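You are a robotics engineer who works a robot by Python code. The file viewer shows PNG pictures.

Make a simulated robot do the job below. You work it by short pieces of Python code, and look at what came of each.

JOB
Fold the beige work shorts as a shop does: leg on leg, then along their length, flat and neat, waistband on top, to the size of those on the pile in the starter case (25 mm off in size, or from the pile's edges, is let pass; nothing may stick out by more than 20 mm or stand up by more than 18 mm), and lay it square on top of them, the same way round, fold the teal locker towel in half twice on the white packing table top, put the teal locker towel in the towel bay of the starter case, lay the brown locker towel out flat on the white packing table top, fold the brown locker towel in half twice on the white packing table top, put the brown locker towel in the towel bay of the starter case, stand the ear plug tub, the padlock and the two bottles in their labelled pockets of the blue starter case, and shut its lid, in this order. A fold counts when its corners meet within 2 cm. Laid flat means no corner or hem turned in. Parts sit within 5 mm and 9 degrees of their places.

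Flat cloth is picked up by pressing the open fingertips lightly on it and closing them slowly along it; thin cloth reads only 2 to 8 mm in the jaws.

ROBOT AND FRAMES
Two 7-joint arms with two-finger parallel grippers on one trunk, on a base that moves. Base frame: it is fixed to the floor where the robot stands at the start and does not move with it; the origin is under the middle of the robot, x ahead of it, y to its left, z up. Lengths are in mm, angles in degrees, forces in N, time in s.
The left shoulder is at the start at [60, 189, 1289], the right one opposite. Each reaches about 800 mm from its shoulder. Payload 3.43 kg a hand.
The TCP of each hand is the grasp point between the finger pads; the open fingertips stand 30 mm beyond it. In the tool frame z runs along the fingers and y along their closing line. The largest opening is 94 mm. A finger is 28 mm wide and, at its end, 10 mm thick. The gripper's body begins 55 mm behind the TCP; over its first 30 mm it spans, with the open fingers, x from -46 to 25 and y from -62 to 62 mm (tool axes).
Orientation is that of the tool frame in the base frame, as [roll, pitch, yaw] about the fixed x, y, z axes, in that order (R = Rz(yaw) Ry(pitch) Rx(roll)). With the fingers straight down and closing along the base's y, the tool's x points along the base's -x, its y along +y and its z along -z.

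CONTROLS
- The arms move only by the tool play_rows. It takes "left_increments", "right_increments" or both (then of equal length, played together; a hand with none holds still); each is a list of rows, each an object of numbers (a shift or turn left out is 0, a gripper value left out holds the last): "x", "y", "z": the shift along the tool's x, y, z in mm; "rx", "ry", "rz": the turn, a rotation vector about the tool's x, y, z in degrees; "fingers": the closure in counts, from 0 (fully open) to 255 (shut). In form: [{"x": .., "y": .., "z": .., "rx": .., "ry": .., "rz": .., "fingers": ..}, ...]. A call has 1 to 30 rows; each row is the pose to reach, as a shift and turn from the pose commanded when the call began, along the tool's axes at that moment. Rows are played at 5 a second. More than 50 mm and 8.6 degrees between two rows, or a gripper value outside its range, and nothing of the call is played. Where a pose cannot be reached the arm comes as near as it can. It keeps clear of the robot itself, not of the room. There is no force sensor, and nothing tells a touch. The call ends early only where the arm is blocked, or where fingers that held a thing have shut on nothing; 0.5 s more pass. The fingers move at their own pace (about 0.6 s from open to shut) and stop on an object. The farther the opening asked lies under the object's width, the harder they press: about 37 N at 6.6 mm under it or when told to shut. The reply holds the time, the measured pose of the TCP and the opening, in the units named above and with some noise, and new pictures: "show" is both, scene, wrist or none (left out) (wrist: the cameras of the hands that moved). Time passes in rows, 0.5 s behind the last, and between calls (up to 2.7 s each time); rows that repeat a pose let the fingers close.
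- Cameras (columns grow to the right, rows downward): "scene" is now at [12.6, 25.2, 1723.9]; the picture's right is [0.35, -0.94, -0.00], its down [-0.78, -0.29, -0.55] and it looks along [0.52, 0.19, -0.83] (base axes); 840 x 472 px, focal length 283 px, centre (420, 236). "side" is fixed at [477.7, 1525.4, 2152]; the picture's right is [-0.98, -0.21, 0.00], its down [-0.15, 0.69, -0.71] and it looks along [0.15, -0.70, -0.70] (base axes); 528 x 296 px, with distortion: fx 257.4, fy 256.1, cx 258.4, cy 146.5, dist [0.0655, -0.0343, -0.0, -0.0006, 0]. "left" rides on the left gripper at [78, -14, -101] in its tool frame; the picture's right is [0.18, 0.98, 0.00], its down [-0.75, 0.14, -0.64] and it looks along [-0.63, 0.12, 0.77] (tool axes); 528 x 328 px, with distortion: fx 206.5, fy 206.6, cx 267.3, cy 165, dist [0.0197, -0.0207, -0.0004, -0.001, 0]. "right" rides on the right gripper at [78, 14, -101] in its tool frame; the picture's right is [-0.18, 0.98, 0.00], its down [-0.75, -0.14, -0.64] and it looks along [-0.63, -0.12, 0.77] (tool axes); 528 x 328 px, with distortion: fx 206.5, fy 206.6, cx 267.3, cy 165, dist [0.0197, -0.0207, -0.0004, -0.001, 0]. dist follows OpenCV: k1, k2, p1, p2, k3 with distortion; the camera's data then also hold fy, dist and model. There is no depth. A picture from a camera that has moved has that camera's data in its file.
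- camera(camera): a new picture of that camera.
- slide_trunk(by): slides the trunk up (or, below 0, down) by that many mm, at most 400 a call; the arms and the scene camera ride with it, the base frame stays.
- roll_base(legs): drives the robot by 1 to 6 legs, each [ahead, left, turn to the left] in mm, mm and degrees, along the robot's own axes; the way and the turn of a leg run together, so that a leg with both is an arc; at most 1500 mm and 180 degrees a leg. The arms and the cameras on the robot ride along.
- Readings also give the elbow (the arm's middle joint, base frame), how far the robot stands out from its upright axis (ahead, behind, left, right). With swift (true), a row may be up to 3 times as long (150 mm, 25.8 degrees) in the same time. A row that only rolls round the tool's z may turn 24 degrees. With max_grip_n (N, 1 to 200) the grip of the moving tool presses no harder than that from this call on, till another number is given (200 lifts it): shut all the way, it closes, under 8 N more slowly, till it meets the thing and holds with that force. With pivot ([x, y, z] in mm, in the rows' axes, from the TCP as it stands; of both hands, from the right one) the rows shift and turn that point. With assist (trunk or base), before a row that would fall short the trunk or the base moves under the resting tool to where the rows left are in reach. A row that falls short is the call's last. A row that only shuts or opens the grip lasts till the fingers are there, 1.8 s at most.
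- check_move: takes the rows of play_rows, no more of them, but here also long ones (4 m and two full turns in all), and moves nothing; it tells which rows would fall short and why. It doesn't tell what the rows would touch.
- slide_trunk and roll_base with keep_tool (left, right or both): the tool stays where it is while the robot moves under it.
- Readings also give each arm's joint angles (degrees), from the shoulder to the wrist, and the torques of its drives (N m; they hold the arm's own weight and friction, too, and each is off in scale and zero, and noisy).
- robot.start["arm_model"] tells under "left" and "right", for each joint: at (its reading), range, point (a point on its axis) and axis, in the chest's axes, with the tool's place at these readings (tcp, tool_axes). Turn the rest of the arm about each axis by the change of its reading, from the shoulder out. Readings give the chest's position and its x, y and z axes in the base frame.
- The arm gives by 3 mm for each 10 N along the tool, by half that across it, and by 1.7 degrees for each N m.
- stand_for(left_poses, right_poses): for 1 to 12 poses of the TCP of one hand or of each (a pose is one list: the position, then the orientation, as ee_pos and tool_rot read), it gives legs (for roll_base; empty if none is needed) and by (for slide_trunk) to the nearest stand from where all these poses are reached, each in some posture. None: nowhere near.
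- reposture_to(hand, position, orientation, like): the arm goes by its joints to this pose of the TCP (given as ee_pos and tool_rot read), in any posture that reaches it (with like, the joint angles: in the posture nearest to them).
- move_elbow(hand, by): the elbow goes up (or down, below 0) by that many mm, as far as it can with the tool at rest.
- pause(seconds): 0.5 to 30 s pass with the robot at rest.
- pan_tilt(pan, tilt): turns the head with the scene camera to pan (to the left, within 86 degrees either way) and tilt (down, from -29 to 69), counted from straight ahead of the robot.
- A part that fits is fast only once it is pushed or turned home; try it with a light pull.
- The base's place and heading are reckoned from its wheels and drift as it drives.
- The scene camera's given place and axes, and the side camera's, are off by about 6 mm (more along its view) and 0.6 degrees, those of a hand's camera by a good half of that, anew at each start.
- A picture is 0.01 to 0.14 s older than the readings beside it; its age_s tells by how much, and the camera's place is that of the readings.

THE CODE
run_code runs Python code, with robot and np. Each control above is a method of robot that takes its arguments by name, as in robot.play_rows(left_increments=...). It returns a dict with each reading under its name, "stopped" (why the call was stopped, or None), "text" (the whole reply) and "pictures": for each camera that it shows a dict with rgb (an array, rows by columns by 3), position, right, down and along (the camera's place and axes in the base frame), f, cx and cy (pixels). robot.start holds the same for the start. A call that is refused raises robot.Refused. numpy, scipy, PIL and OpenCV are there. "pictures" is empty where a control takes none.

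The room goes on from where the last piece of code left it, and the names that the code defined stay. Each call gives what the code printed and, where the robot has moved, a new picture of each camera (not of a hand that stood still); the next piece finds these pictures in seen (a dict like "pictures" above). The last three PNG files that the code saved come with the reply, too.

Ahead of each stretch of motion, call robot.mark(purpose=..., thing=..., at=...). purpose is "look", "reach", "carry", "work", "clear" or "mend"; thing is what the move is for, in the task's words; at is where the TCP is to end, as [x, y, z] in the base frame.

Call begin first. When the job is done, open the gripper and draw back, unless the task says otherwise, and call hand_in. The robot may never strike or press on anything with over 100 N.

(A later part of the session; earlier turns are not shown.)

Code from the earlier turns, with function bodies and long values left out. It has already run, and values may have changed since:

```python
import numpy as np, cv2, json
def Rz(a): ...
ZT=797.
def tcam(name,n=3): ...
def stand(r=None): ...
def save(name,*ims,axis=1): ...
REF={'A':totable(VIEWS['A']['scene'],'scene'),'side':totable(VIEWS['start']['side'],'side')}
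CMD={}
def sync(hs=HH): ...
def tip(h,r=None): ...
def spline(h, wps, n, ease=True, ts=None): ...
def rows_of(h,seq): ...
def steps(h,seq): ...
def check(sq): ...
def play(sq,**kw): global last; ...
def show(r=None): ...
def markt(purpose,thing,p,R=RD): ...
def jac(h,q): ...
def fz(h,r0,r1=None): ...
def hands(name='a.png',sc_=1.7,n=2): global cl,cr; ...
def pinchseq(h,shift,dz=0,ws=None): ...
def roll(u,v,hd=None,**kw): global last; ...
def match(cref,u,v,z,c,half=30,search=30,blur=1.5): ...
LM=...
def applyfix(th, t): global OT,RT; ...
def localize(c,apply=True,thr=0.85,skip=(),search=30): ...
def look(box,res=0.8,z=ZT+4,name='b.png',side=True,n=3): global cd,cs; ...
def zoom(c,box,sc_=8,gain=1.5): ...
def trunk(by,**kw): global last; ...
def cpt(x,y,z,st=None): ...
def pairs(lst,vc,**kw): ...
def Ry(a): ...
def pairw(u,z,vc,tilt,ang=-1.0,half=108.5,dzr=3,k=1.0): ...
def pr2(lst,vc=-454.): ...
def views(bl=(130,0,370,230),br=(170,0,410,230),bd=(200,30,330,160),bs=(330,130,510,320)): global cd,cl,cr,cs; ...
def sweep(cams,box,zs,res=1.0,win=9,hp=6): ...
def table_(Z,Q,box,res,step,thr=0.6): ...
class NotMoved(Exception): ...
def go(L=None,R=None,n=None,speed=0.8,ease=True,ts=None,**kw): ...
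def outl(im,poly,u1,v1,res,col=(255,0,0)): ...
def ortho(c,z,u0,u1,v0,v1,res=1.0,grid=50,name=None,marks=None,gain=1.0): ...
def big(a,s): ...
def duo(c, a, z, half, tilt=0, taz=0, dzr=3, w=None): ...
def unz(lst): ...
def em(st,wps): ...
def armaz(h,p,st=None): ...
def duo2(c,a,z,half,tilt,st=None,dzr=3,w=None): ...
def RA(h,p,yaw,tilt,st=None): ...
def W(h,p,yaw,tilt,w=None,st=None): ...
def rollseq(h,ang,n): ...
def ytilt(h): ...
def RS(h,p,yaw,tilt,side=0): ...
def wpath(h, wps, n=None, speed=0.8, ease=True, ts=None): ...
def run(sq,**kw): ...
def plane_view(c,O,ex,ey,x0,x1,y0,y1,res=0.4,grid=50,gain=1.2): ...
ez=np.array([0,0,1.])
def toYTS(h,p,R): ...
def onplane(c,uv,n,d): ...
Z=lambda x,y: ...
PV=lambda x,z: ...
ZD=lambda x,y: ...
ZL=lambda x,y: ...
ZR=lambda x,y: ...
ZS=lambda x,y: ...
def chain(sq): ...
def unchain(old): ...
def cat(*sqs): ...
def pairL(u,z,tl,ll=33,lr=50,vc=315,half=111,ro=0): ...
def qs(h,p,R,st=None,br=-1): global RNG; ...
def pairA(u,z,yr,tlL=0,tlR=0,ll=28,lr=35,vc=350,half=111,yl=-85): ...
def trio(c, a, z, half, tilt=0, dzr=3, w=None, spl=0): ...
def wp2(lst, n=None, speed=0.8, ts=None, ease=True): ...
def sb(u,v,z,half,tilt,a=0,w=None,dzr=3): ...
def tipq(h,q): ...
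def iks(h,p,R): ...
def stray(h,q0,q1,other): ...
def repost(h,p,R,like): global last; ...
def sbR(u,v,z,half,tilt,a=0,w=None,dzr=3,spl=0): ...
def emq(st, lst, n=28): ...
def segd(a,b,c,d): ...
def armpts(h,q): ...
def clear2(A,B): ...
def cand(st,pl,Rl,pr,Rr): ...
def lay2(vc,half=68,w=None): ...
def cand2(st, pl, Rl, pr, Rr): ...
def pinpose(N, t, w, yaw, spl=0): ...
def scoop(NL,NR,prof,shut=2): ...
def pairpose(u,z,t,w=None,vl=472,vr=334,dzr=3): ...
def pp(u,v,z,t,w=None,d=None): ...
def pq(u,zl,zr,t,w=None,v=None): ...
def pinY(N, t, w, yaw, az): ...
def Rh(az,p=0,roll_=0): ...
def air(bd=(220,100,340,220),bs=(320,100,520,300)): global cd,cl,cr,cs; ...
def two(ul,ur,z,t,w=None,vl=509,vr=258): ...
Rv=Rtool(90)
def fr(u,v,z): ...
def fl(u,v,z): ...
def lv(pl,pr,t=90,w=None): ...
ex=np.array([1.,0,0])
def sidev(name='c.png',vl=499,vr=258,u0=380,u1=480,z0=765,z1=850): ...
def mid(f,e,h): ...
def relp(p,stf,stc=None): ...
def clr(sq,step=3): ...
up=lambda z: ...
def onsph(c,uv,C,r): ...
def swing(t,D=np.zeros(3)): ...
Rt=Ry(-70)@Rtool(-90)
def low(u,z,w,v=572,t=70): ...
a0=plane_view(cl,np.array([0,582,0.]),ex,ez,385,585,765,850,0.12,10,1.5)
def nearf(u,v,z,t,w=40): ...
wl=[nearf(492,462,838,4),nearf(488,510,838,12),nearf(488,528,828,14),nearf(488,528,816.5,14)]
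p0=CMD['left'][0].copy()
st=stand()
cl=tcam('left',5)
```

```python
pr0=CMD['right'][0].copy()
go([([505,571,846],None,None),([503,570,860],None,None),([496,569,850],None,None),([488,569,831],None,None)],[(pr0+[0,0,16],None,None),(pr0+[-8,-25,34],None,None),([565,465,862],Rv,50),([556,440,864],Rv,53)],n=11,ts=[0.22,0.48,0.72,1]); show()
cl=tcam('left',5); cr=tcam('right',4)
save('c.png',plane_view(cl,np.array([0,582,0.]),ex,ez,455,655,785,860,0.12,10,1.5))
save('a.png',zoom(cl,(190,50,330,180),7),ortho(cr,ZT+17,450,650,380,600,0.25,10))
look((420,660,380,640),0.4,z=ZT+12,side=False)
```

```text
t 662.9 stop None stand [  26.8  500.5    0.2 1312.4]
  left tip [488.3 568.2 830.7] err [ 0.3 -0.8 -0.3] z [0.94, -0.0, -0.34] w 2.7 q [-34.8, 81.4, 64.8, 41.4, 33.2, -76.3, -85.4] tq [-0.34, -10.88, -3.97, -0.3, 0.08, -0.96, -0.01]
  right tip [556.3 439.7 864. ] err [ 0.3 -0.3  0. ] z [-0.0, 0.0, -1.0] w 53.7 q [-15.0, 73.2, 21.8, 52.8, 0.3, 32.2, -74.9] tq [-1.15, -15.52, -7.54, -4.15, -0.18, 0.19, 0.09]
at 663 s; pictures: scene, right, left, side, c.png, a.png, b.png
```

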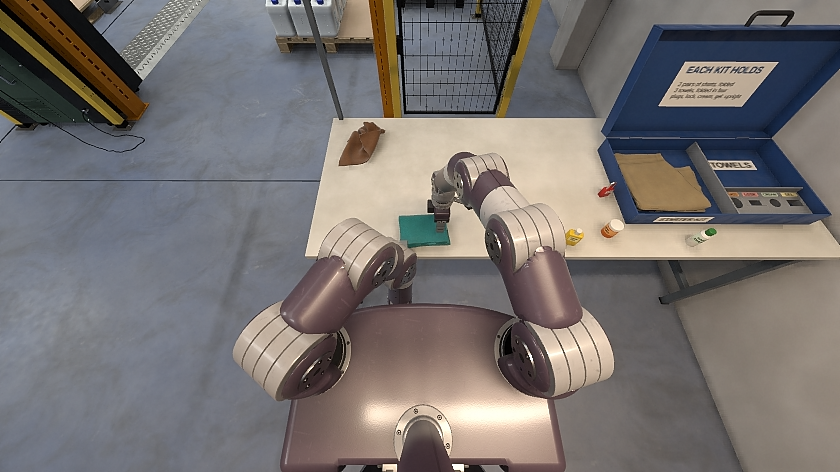

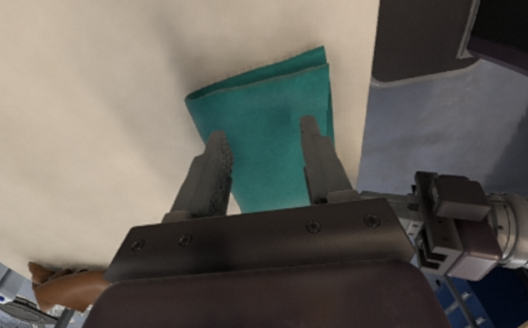

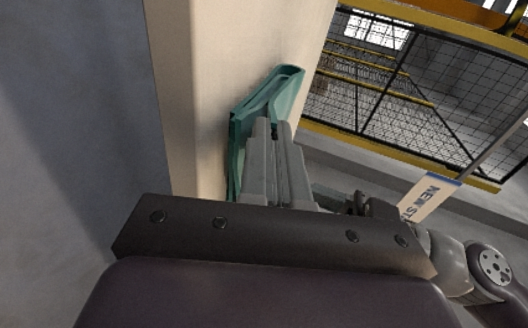

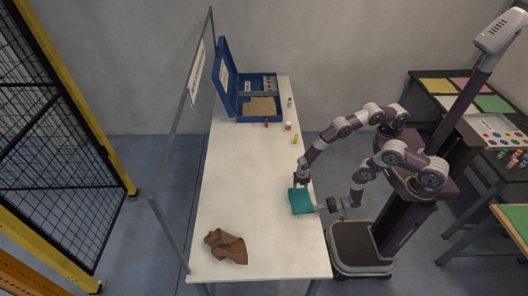

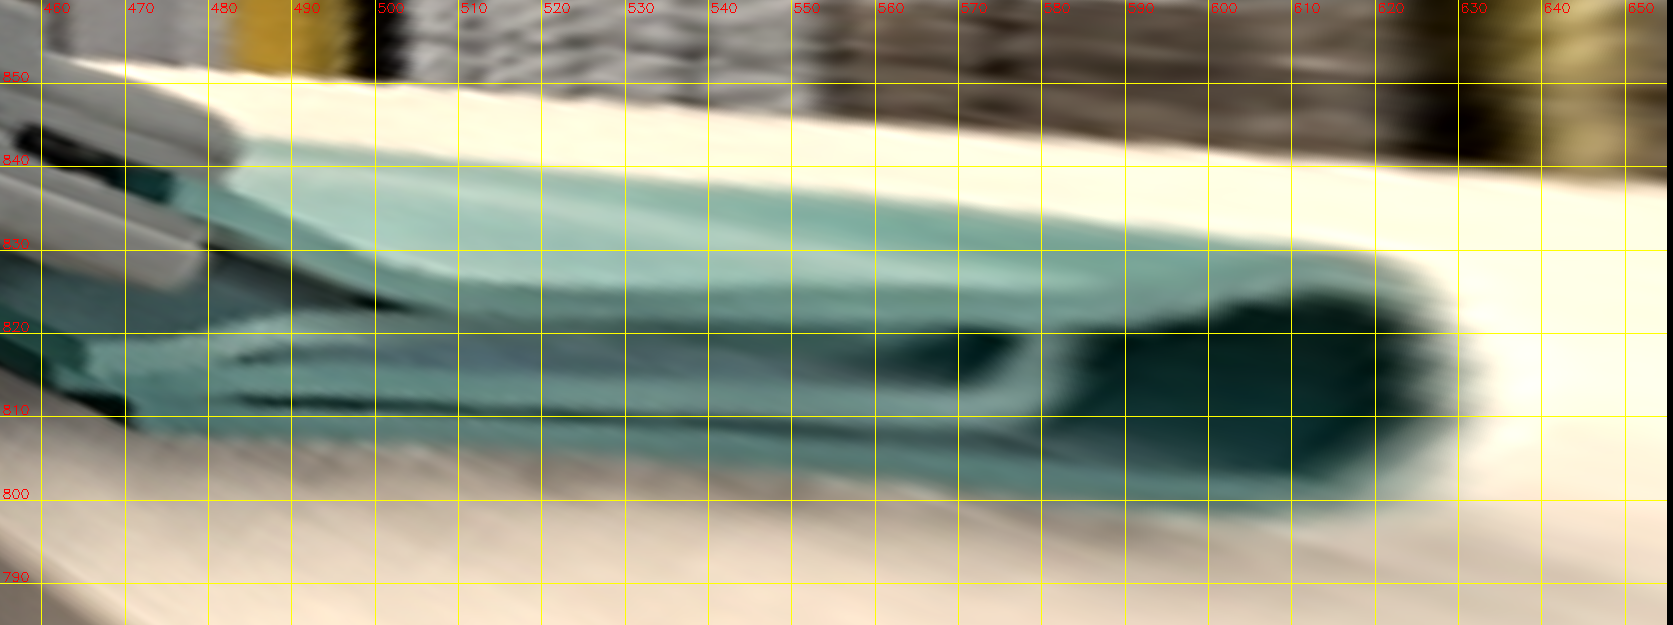

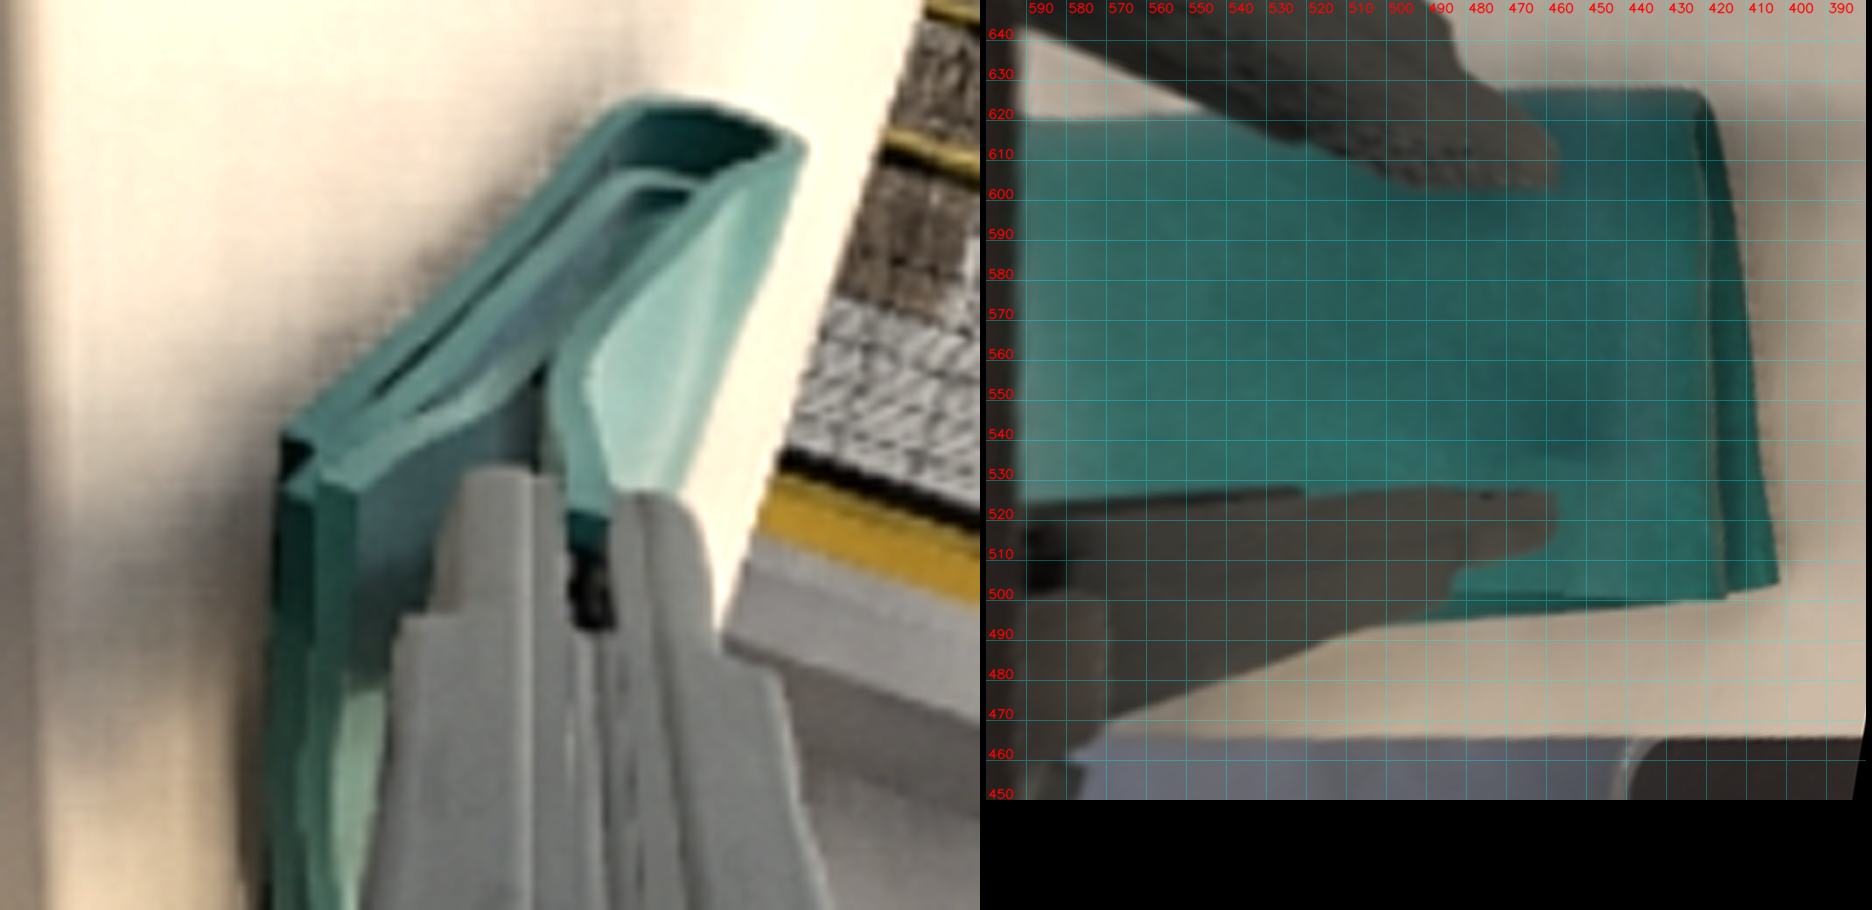

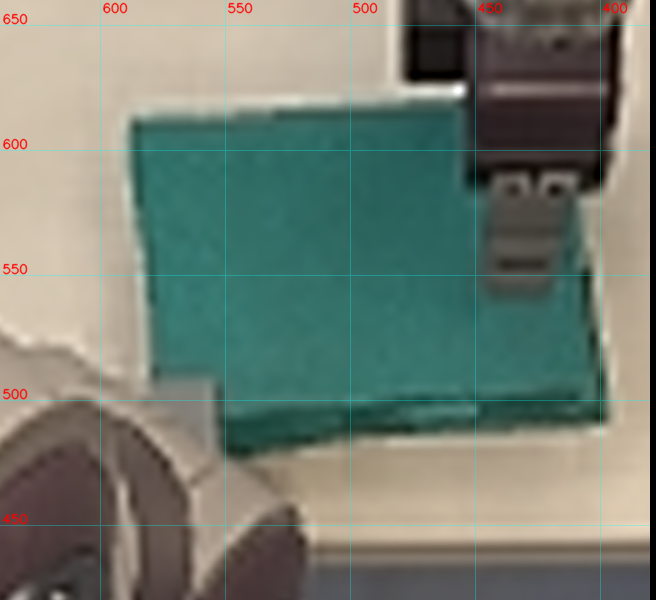

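```python
markt('clear','teal locker towel',[420,563,868])
p0=CMD['left'][0].copy()
a=[(p0+[0,0,3],Rt,9),(p0+[0,0,6],Rt,15),(p0+[-5,0,8],Rt,18),(p0+[-14,0,11],Rt,22)]
old=chain({'left':a}); b=spline('left',[([452,566,858],RS('left',np.array([452,566,858.]),-90,32),45)],7,ease=False); chain({'left':b})
c=wpath('left',[([415,565,868],-90,-10,53)],n=7,ease=False); unchain(old)
sq={'left':a+b+c,'right':[(CMD['right'][0],CMD['right'][1],53)]*4+wpath('right',[([417,428,871],90,-10,53)],n=14)}
print(steps('left',sq['left']),clr(sq))
run(sq)
markt('reach','teal locker towel',[590,497,812])
roll(175,497,0); cs=localize(tcam('scene',4),search=45,skip=('shNL',)); sync(); show()
cl=tcam('left',4);cr=tcam('right',4)
save('c.png',ortho(cl,ZT+16,440,640,500,620,0.22,10),ortho(cr,ZT+19,440,640,360,480,0.22,10))
look((420,660,380,640),0.4,z=ZT+12,side=False)
```

```text
0.6978517119801431 [(233, -76, 34), (208, -70, 33), (208, -51, 29), (176, -26, 26), (143, 4, 24), (109, 35, 22)]
too few landmarks ['towR 0.96'] [[ 879.4 -913.5]] [[ 875. -916.]]
t 668.9 stop None stand [ 180.8  501.8    0.2 1312.4]
  left tip [566.8 560.3 867.9] err [0. 0. 0.] z [-0.17, 0.06, -0.98] w 51.7 q [-21.4, 53.3, 45.0, 65.2, 0.1, 26.5, -68.9] tq [-1.32, -13.8, -9.3, -1.21, -0.02, 0.16, 0.14]
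  right tip [568.5 423.5 870.3] err [0. 0. 0.] z [-0.17, -0.06, -0.98] w 53.7 q [-19.2, 57.0, 35.1, 74.7, -0.1, 23.2, -70.3] tq [-1.47, -13.56, -5.55, -1.98, -0.2, 0.29, 0.05]
at 669 s; pictures: scene, right, left, side, c.png, b.png
```

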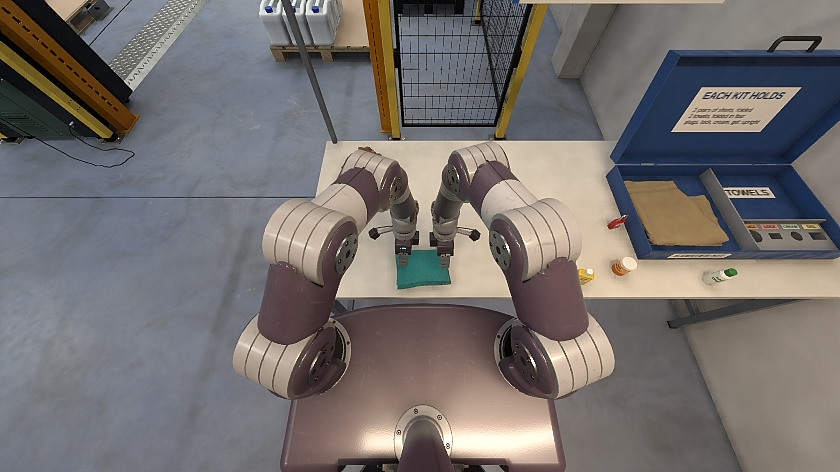

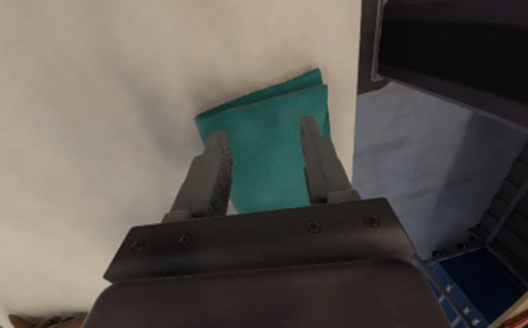

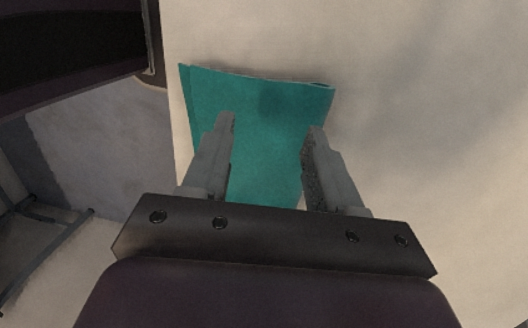

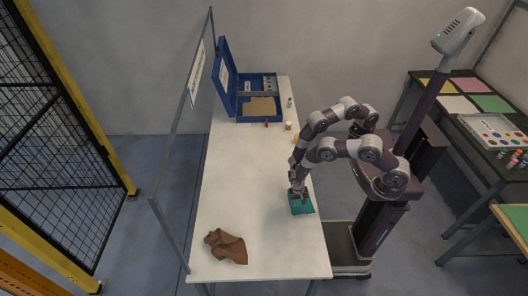

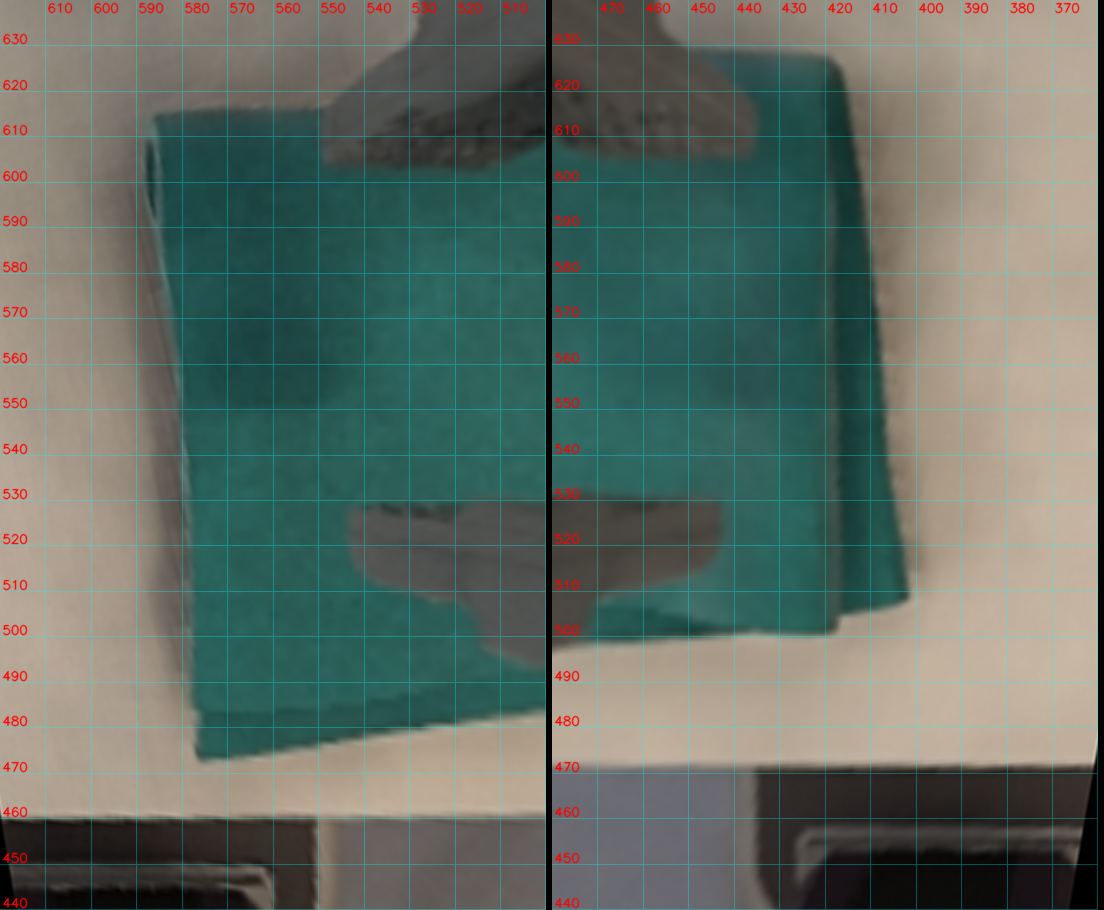

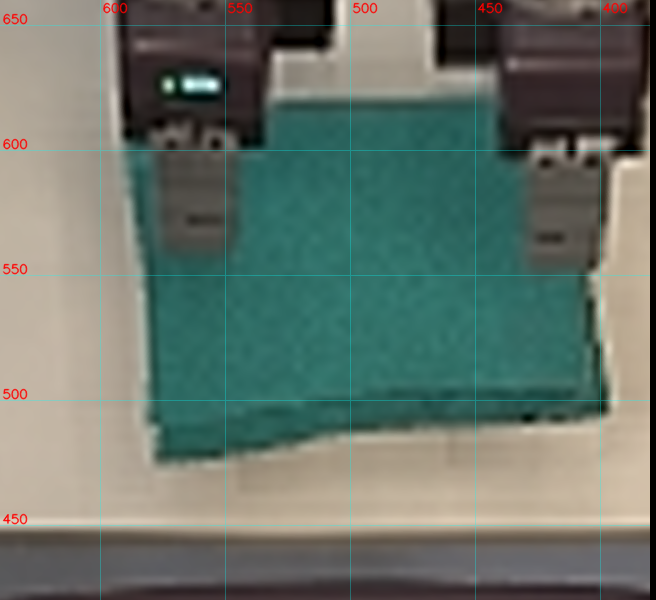

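```python
markt('reach','teal locker towel',[582,500,811])
NL=np.array([568,565,810.8]); NR=np.array([583,436,814.5])
def hov(N,dz,yaw,w=56): p,R,w=pinpose(N+[0,0,dz],-10.5,w,yaw); return (p,R,w)
go([hov(NL,35,-90),hov(NL,12,-90),hov(NL,0,-90)],[hov(NR,35,90),hov(NR,12,90),hov(NR,0,90)],n=7); show()
cl=tcam('left',3);cr=tcam('right',3)
save('a.png',zoom(cl,(150,50,360,190),4.3),zoom(cr,(170,50,380,190),4.3))
```

```text
t 670.7 stop None stand [ 180.7  501.8    0.2 1312.5]
  left tip [594.2 565.  806.8] err [-1.3 -0.   1.1] z [-0.18, 0.0, -0.98] w 54.7 q [-17.2, 70.7, 38.1, 51.2, 6.1, 30.1, -78.5] tq [-0.59, -13.37, -9.2, -1.74, 0.06, 0.08, -0.02]
  right tip [609.2 435.7 811.3] err [-1.3 -0.3  1.9] z [-0.18, -0.01, -0.98] w 56.4 q [-17.2, 75.6, 27.0, 56.7, 5.3, 30.9, -77.7] tq [-1.16, -13.7, -5.83, -2.43, -0.06, 0.11, 0.02]
at 671 s; pictures: scene, right, left, side, a.png
```

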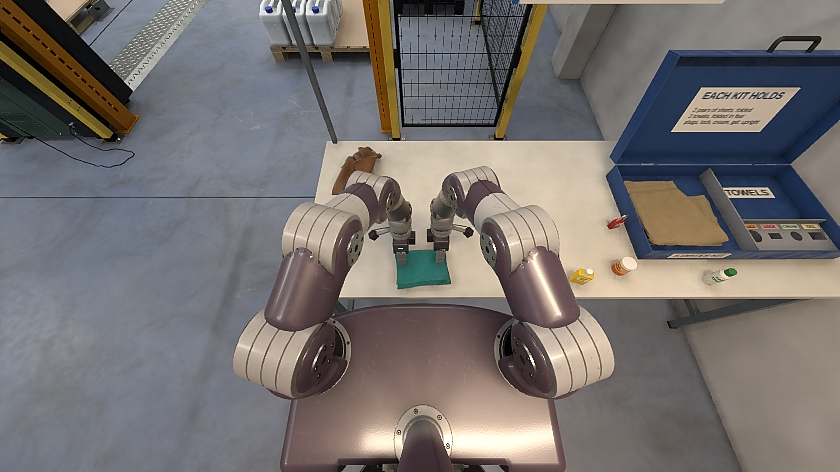

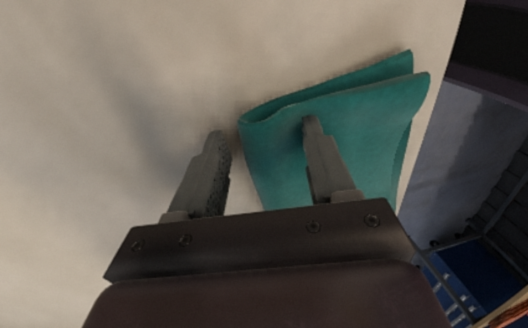

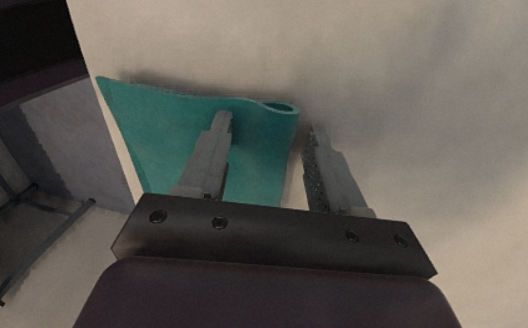

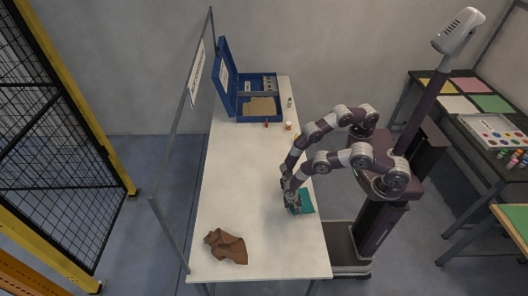

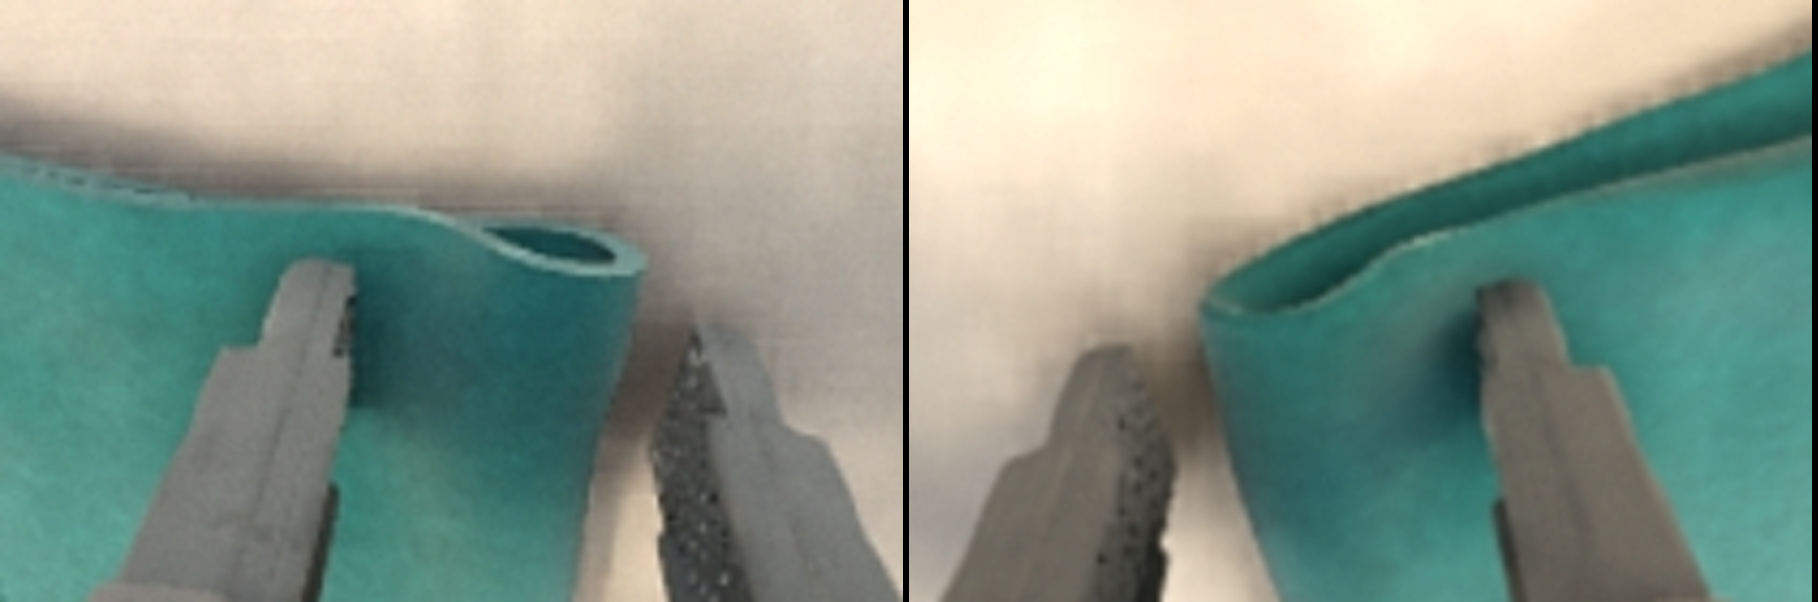

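```python
prof=[(-10.5,52),(-11,47),(-11,42),(-10.5,37),(-9.5,32),(-8,27),(-7,22),(-6,17),(-5,13),(-5,11),(-5,10.5),(-5,10.5)]
run(scoop(NL-[0,0,0.8],NR-[0,0,0.8],prof,shut=3)); show()
cl=tcam('left',3);cr=tcam('right',3)
save('a.png',zoom(cl,(110,50,320,190),4.3),zoom(cr,(210,50,420,190),4.3))
```

```text
t 673.4 stop None stand [ 180.7  501.8    0.2 1312.4]
  left tip [573.4 564.4 811.8] err [ 0.2 -0.6  2.3] z [-0.08, -0.0, -1.0] w 9.5 q [-19.2, 62.3, 46.1, 59.2, 5.7, 16.7, -76.4] tq [-0.24, -11.48, -7.02, 0.49, -0.14, 0.28, -0.01]
  right tip [588.3 437.2 816.3] err [0.1 1.2 3.1] z [-0.08, 0.01, -1.0] w 9.2 q [-19.0, 67.2, 34.5, 65.7, 6.4, 17.0, -77.3] tq [-0.16, -11.46, -4.78, -1.98, -0.16, 0.14, 0.02]
at 673 s; pictures: scene, right, left, side, a.png
```

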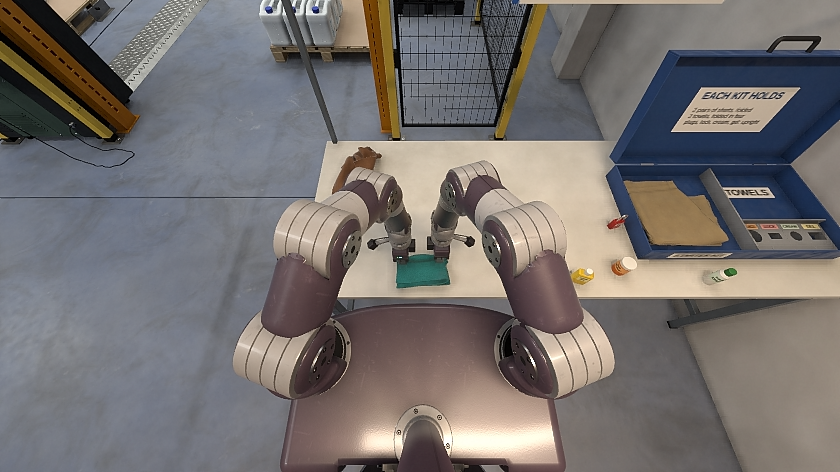

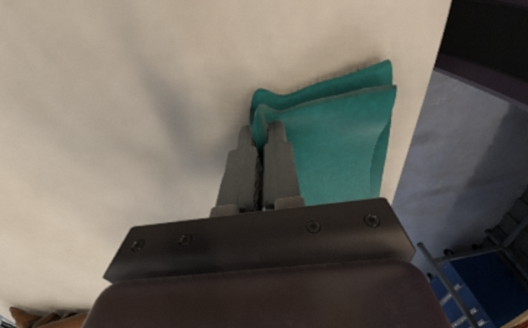

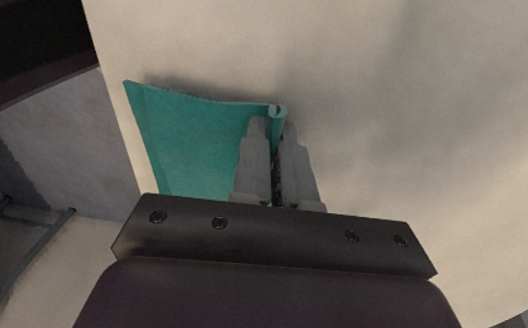

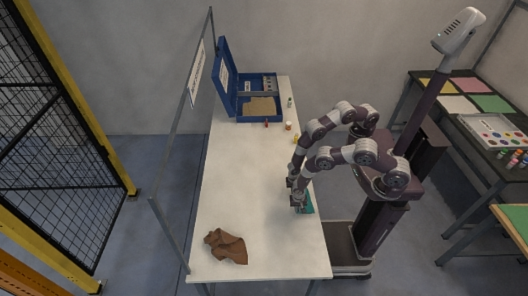

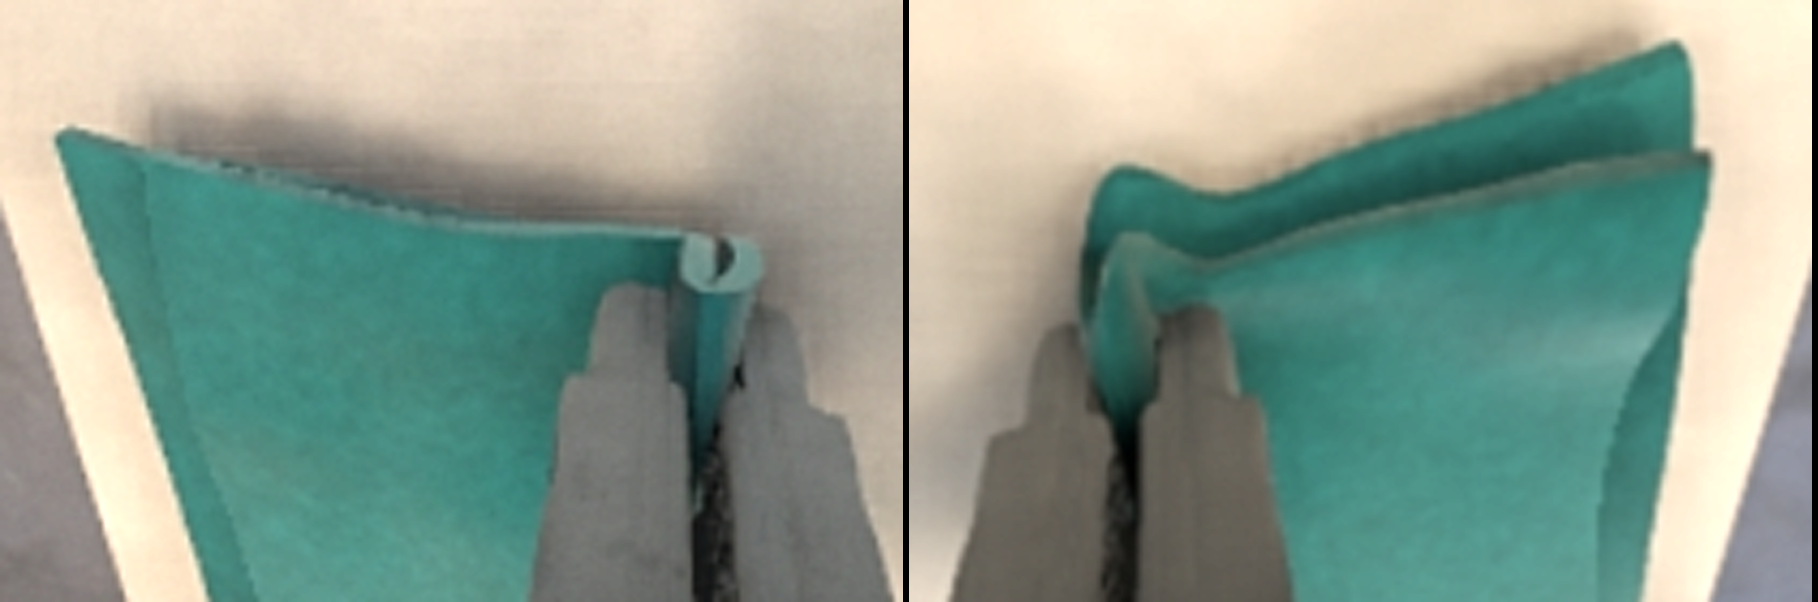

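```python
save('c.png',ortho(cl,ZT+16,440,640,500,620,0.22,10),ortho(cr,ZT+19,440,640,360,480,0.22,10))
look((420,660,380,640),0.4,z=ZT+12,side=False)
save('a.png',ortho(REF['P1'],804,560,1000,-1020,-600,0.5,50),ortho(REF['P2'],804,560,1000,-1020,-600,0.5,50))
print({k:(np.round(REF[k]['position']).tolist()) for k in REF})
print(LM)
```

```text
{'A': [435.0, -24.0, 1598.0], 'side': [819.0, 1375.0, 2154.0], 'start': [24.0, 25.0, 1716.0], 'B': [429.0, -276.0, 1598.0], 'C': [359.0, 33.0, 1649.0], 'D': [365.0, -440.0, 1649.0], 'D2': [365.0, -440.0, 1652.0], 'E': [343.0, 508.0, 1652.0], 'F': [346.0, 505.0, 1653.0], 'Fr': [771.0, 829.0, 1120.0], 'Fs': [819.0, 1375.0, 2154.0], 'P1': [407.0, -667.0, 1750.0], 'P1l': [743.0, -531.0, 1143.0], 'P1r': [744.0, -821.0, 1144.0], 'P2': [406.0, -668.0, 1750.0], 'P2l': [690.0, -665.0, 1078.0], 'P2r': [694.0, -954.0, 1078.0]}
{'towL': ('A', 875, -716, 804), 'towR': ('A', 875, -916, 804), 'tabBL': ('A', 1160, 925, 797), 'tabFL': ('start', 442, 925, 797), 'shNL': ('D2', 636, -322, 828)}
at 673 s; pictures: c.png, b.png, a.png
```

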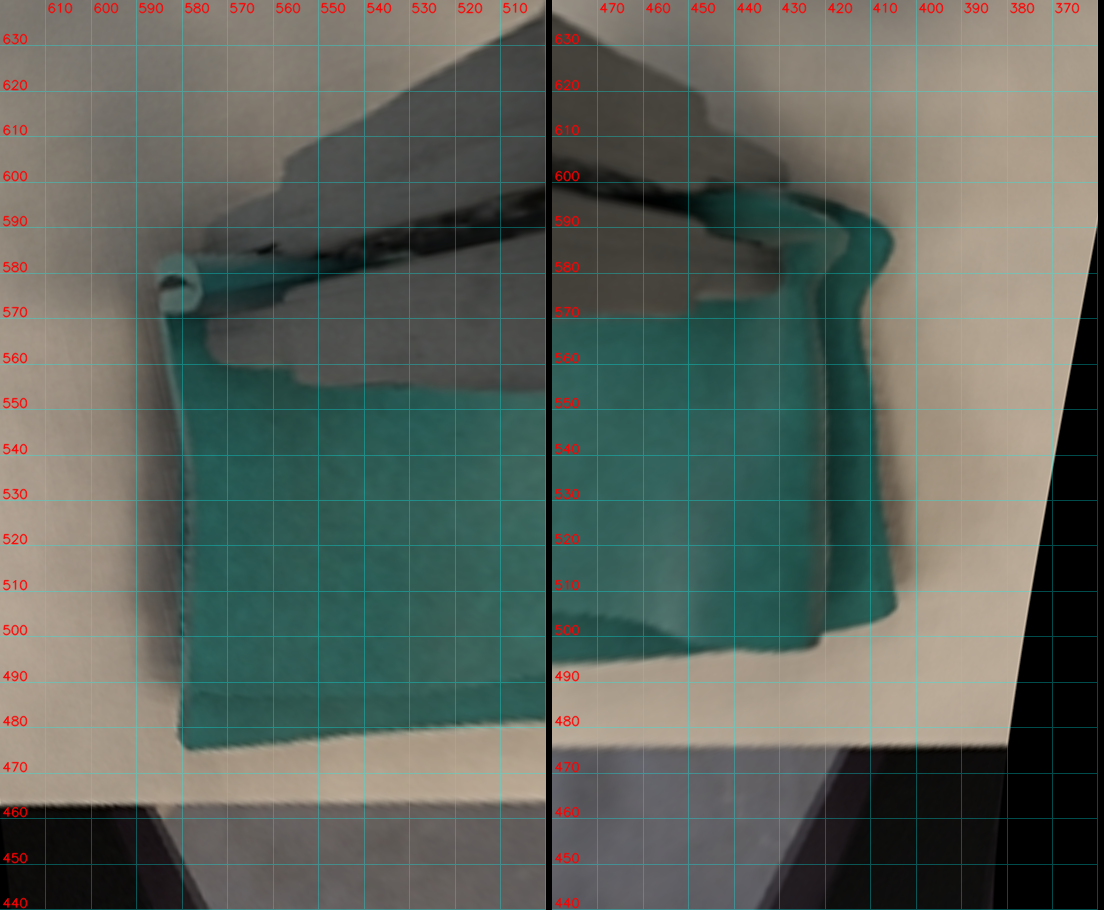

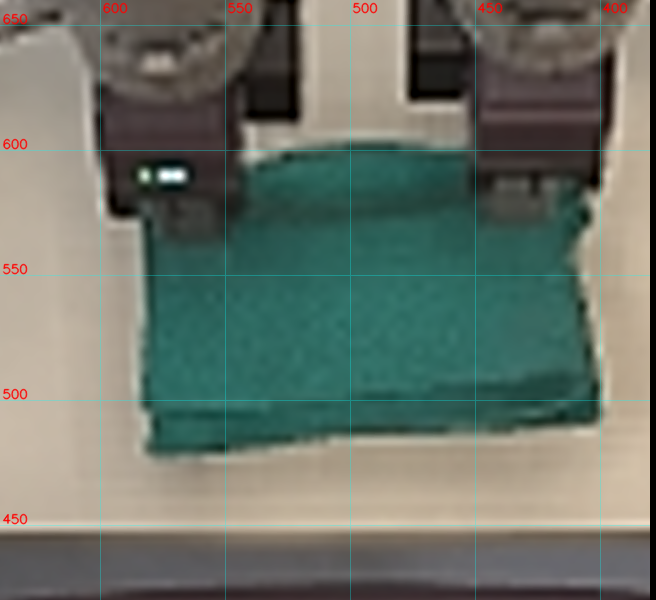

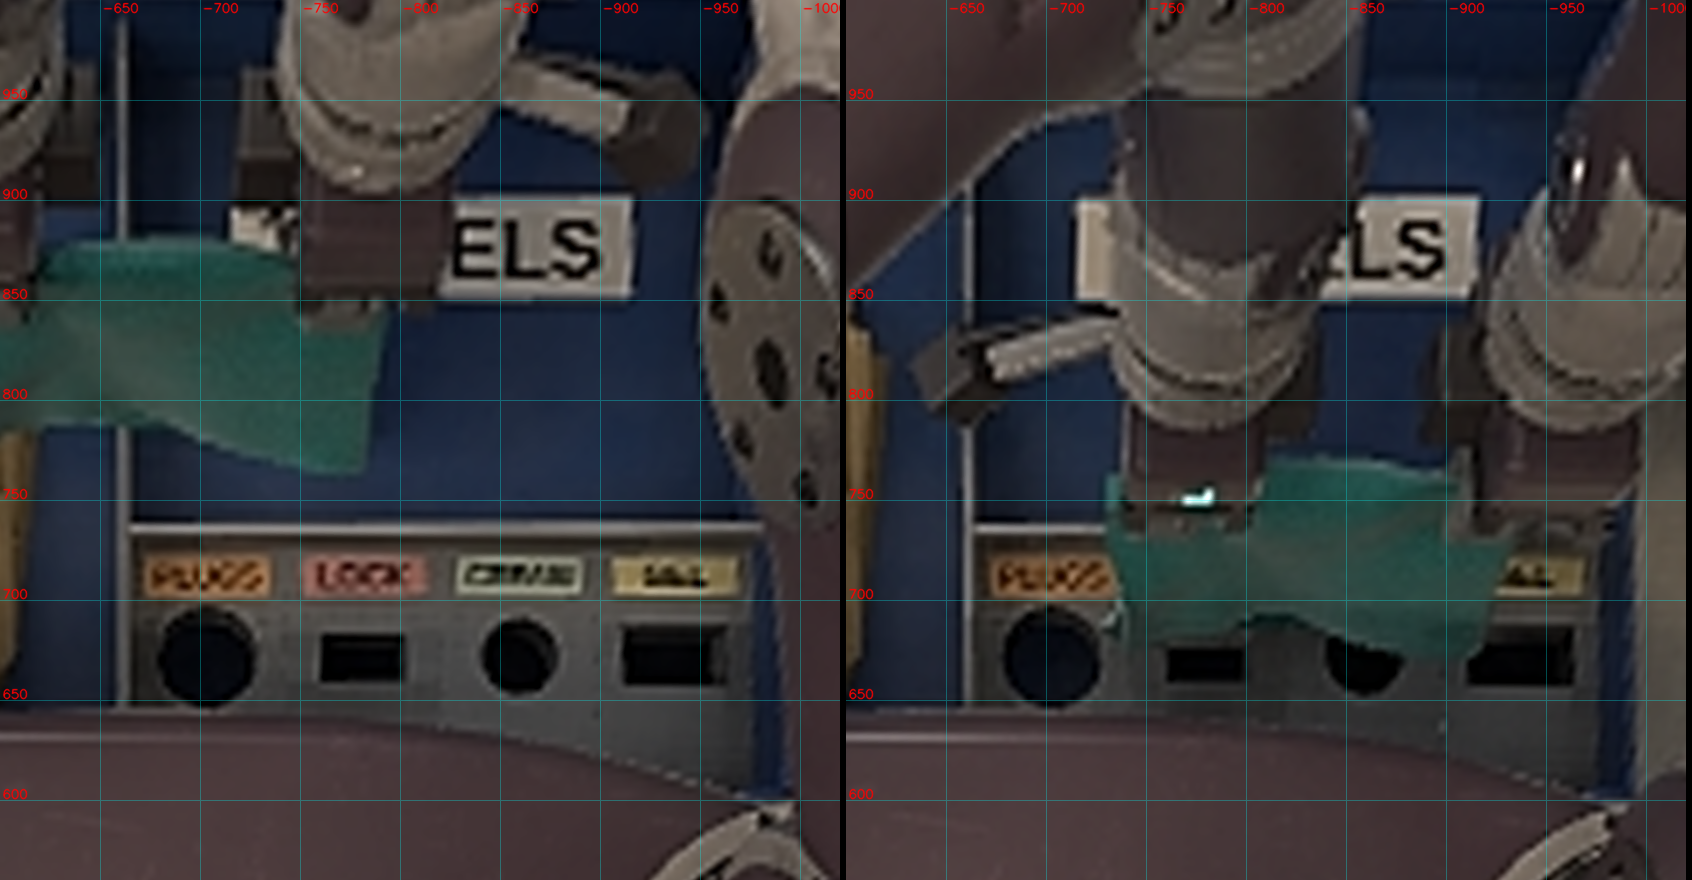

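```python
markt('carry','teal locker towel',[850,-808,819])
dL=np.array([-14.,127.5,0]); c0=(CMD['left'][0]+CMD['right'][0])/2
lst=[pp(c0[0]-6,c0[1],850,-5),pp(c0[0]-30,c0[1],920,-4,d=[-11,127.5]),pp(520,c0[1]-10,1005,-2,d=[-8,127.5])]
L,R_=unz(lst); go(L,R_,speed=0.65); dL=np.array([-8.,127.5,0])
roll(396,-668,0); cs=localize(tcam('scene',4),search=45,skip=('shNL',)); sync(); show()
cl=tcam('left',3);cr=tcam('right',3)
save('a.png',zoom(cl,(170,20,380,180),4.3),zoom(cr,(150,20,360,180),4.3))
save('b.png',ortho(cs,804,560,1000,-1020,-600,0.5,50),ortho(REF['P1'],804,560,1000,-1020,-600,0.5,50))
```

```text
too few landmarks ['tabBL 0.89'] [[1166.9  911.4]] [[1160.  925.]]
t 681.5 stop None stand [ 406.8 -663.5    0.6 1312.3]
  left tip [ 738.9 -605.7 1005.3] err [0. 0. 0.] z [-0.03, -0.0, -1.0] w 9.5 q [-25.2, 16.2, 51.8, 96.4, 3.4, 17.1, -68.2] tq [0.3, -9.24, -10.44, -1.68, 0.0, 0.12, 0.1]
  right tip [ 747.9 -733.5 1008.5] err [0. 0. 0.] z [-0.04, 0.01, -1.0] w 8.8 q [-21.8, 22.3, 40.9, 103.9, 3.9, 14.7, -72.1] tq [-0.47, -9.65, -6.24, -2.71, -0.12, 0.26, -0.09]
at 682 s; pictures: scene, right, left, side, a.png, b.png
```

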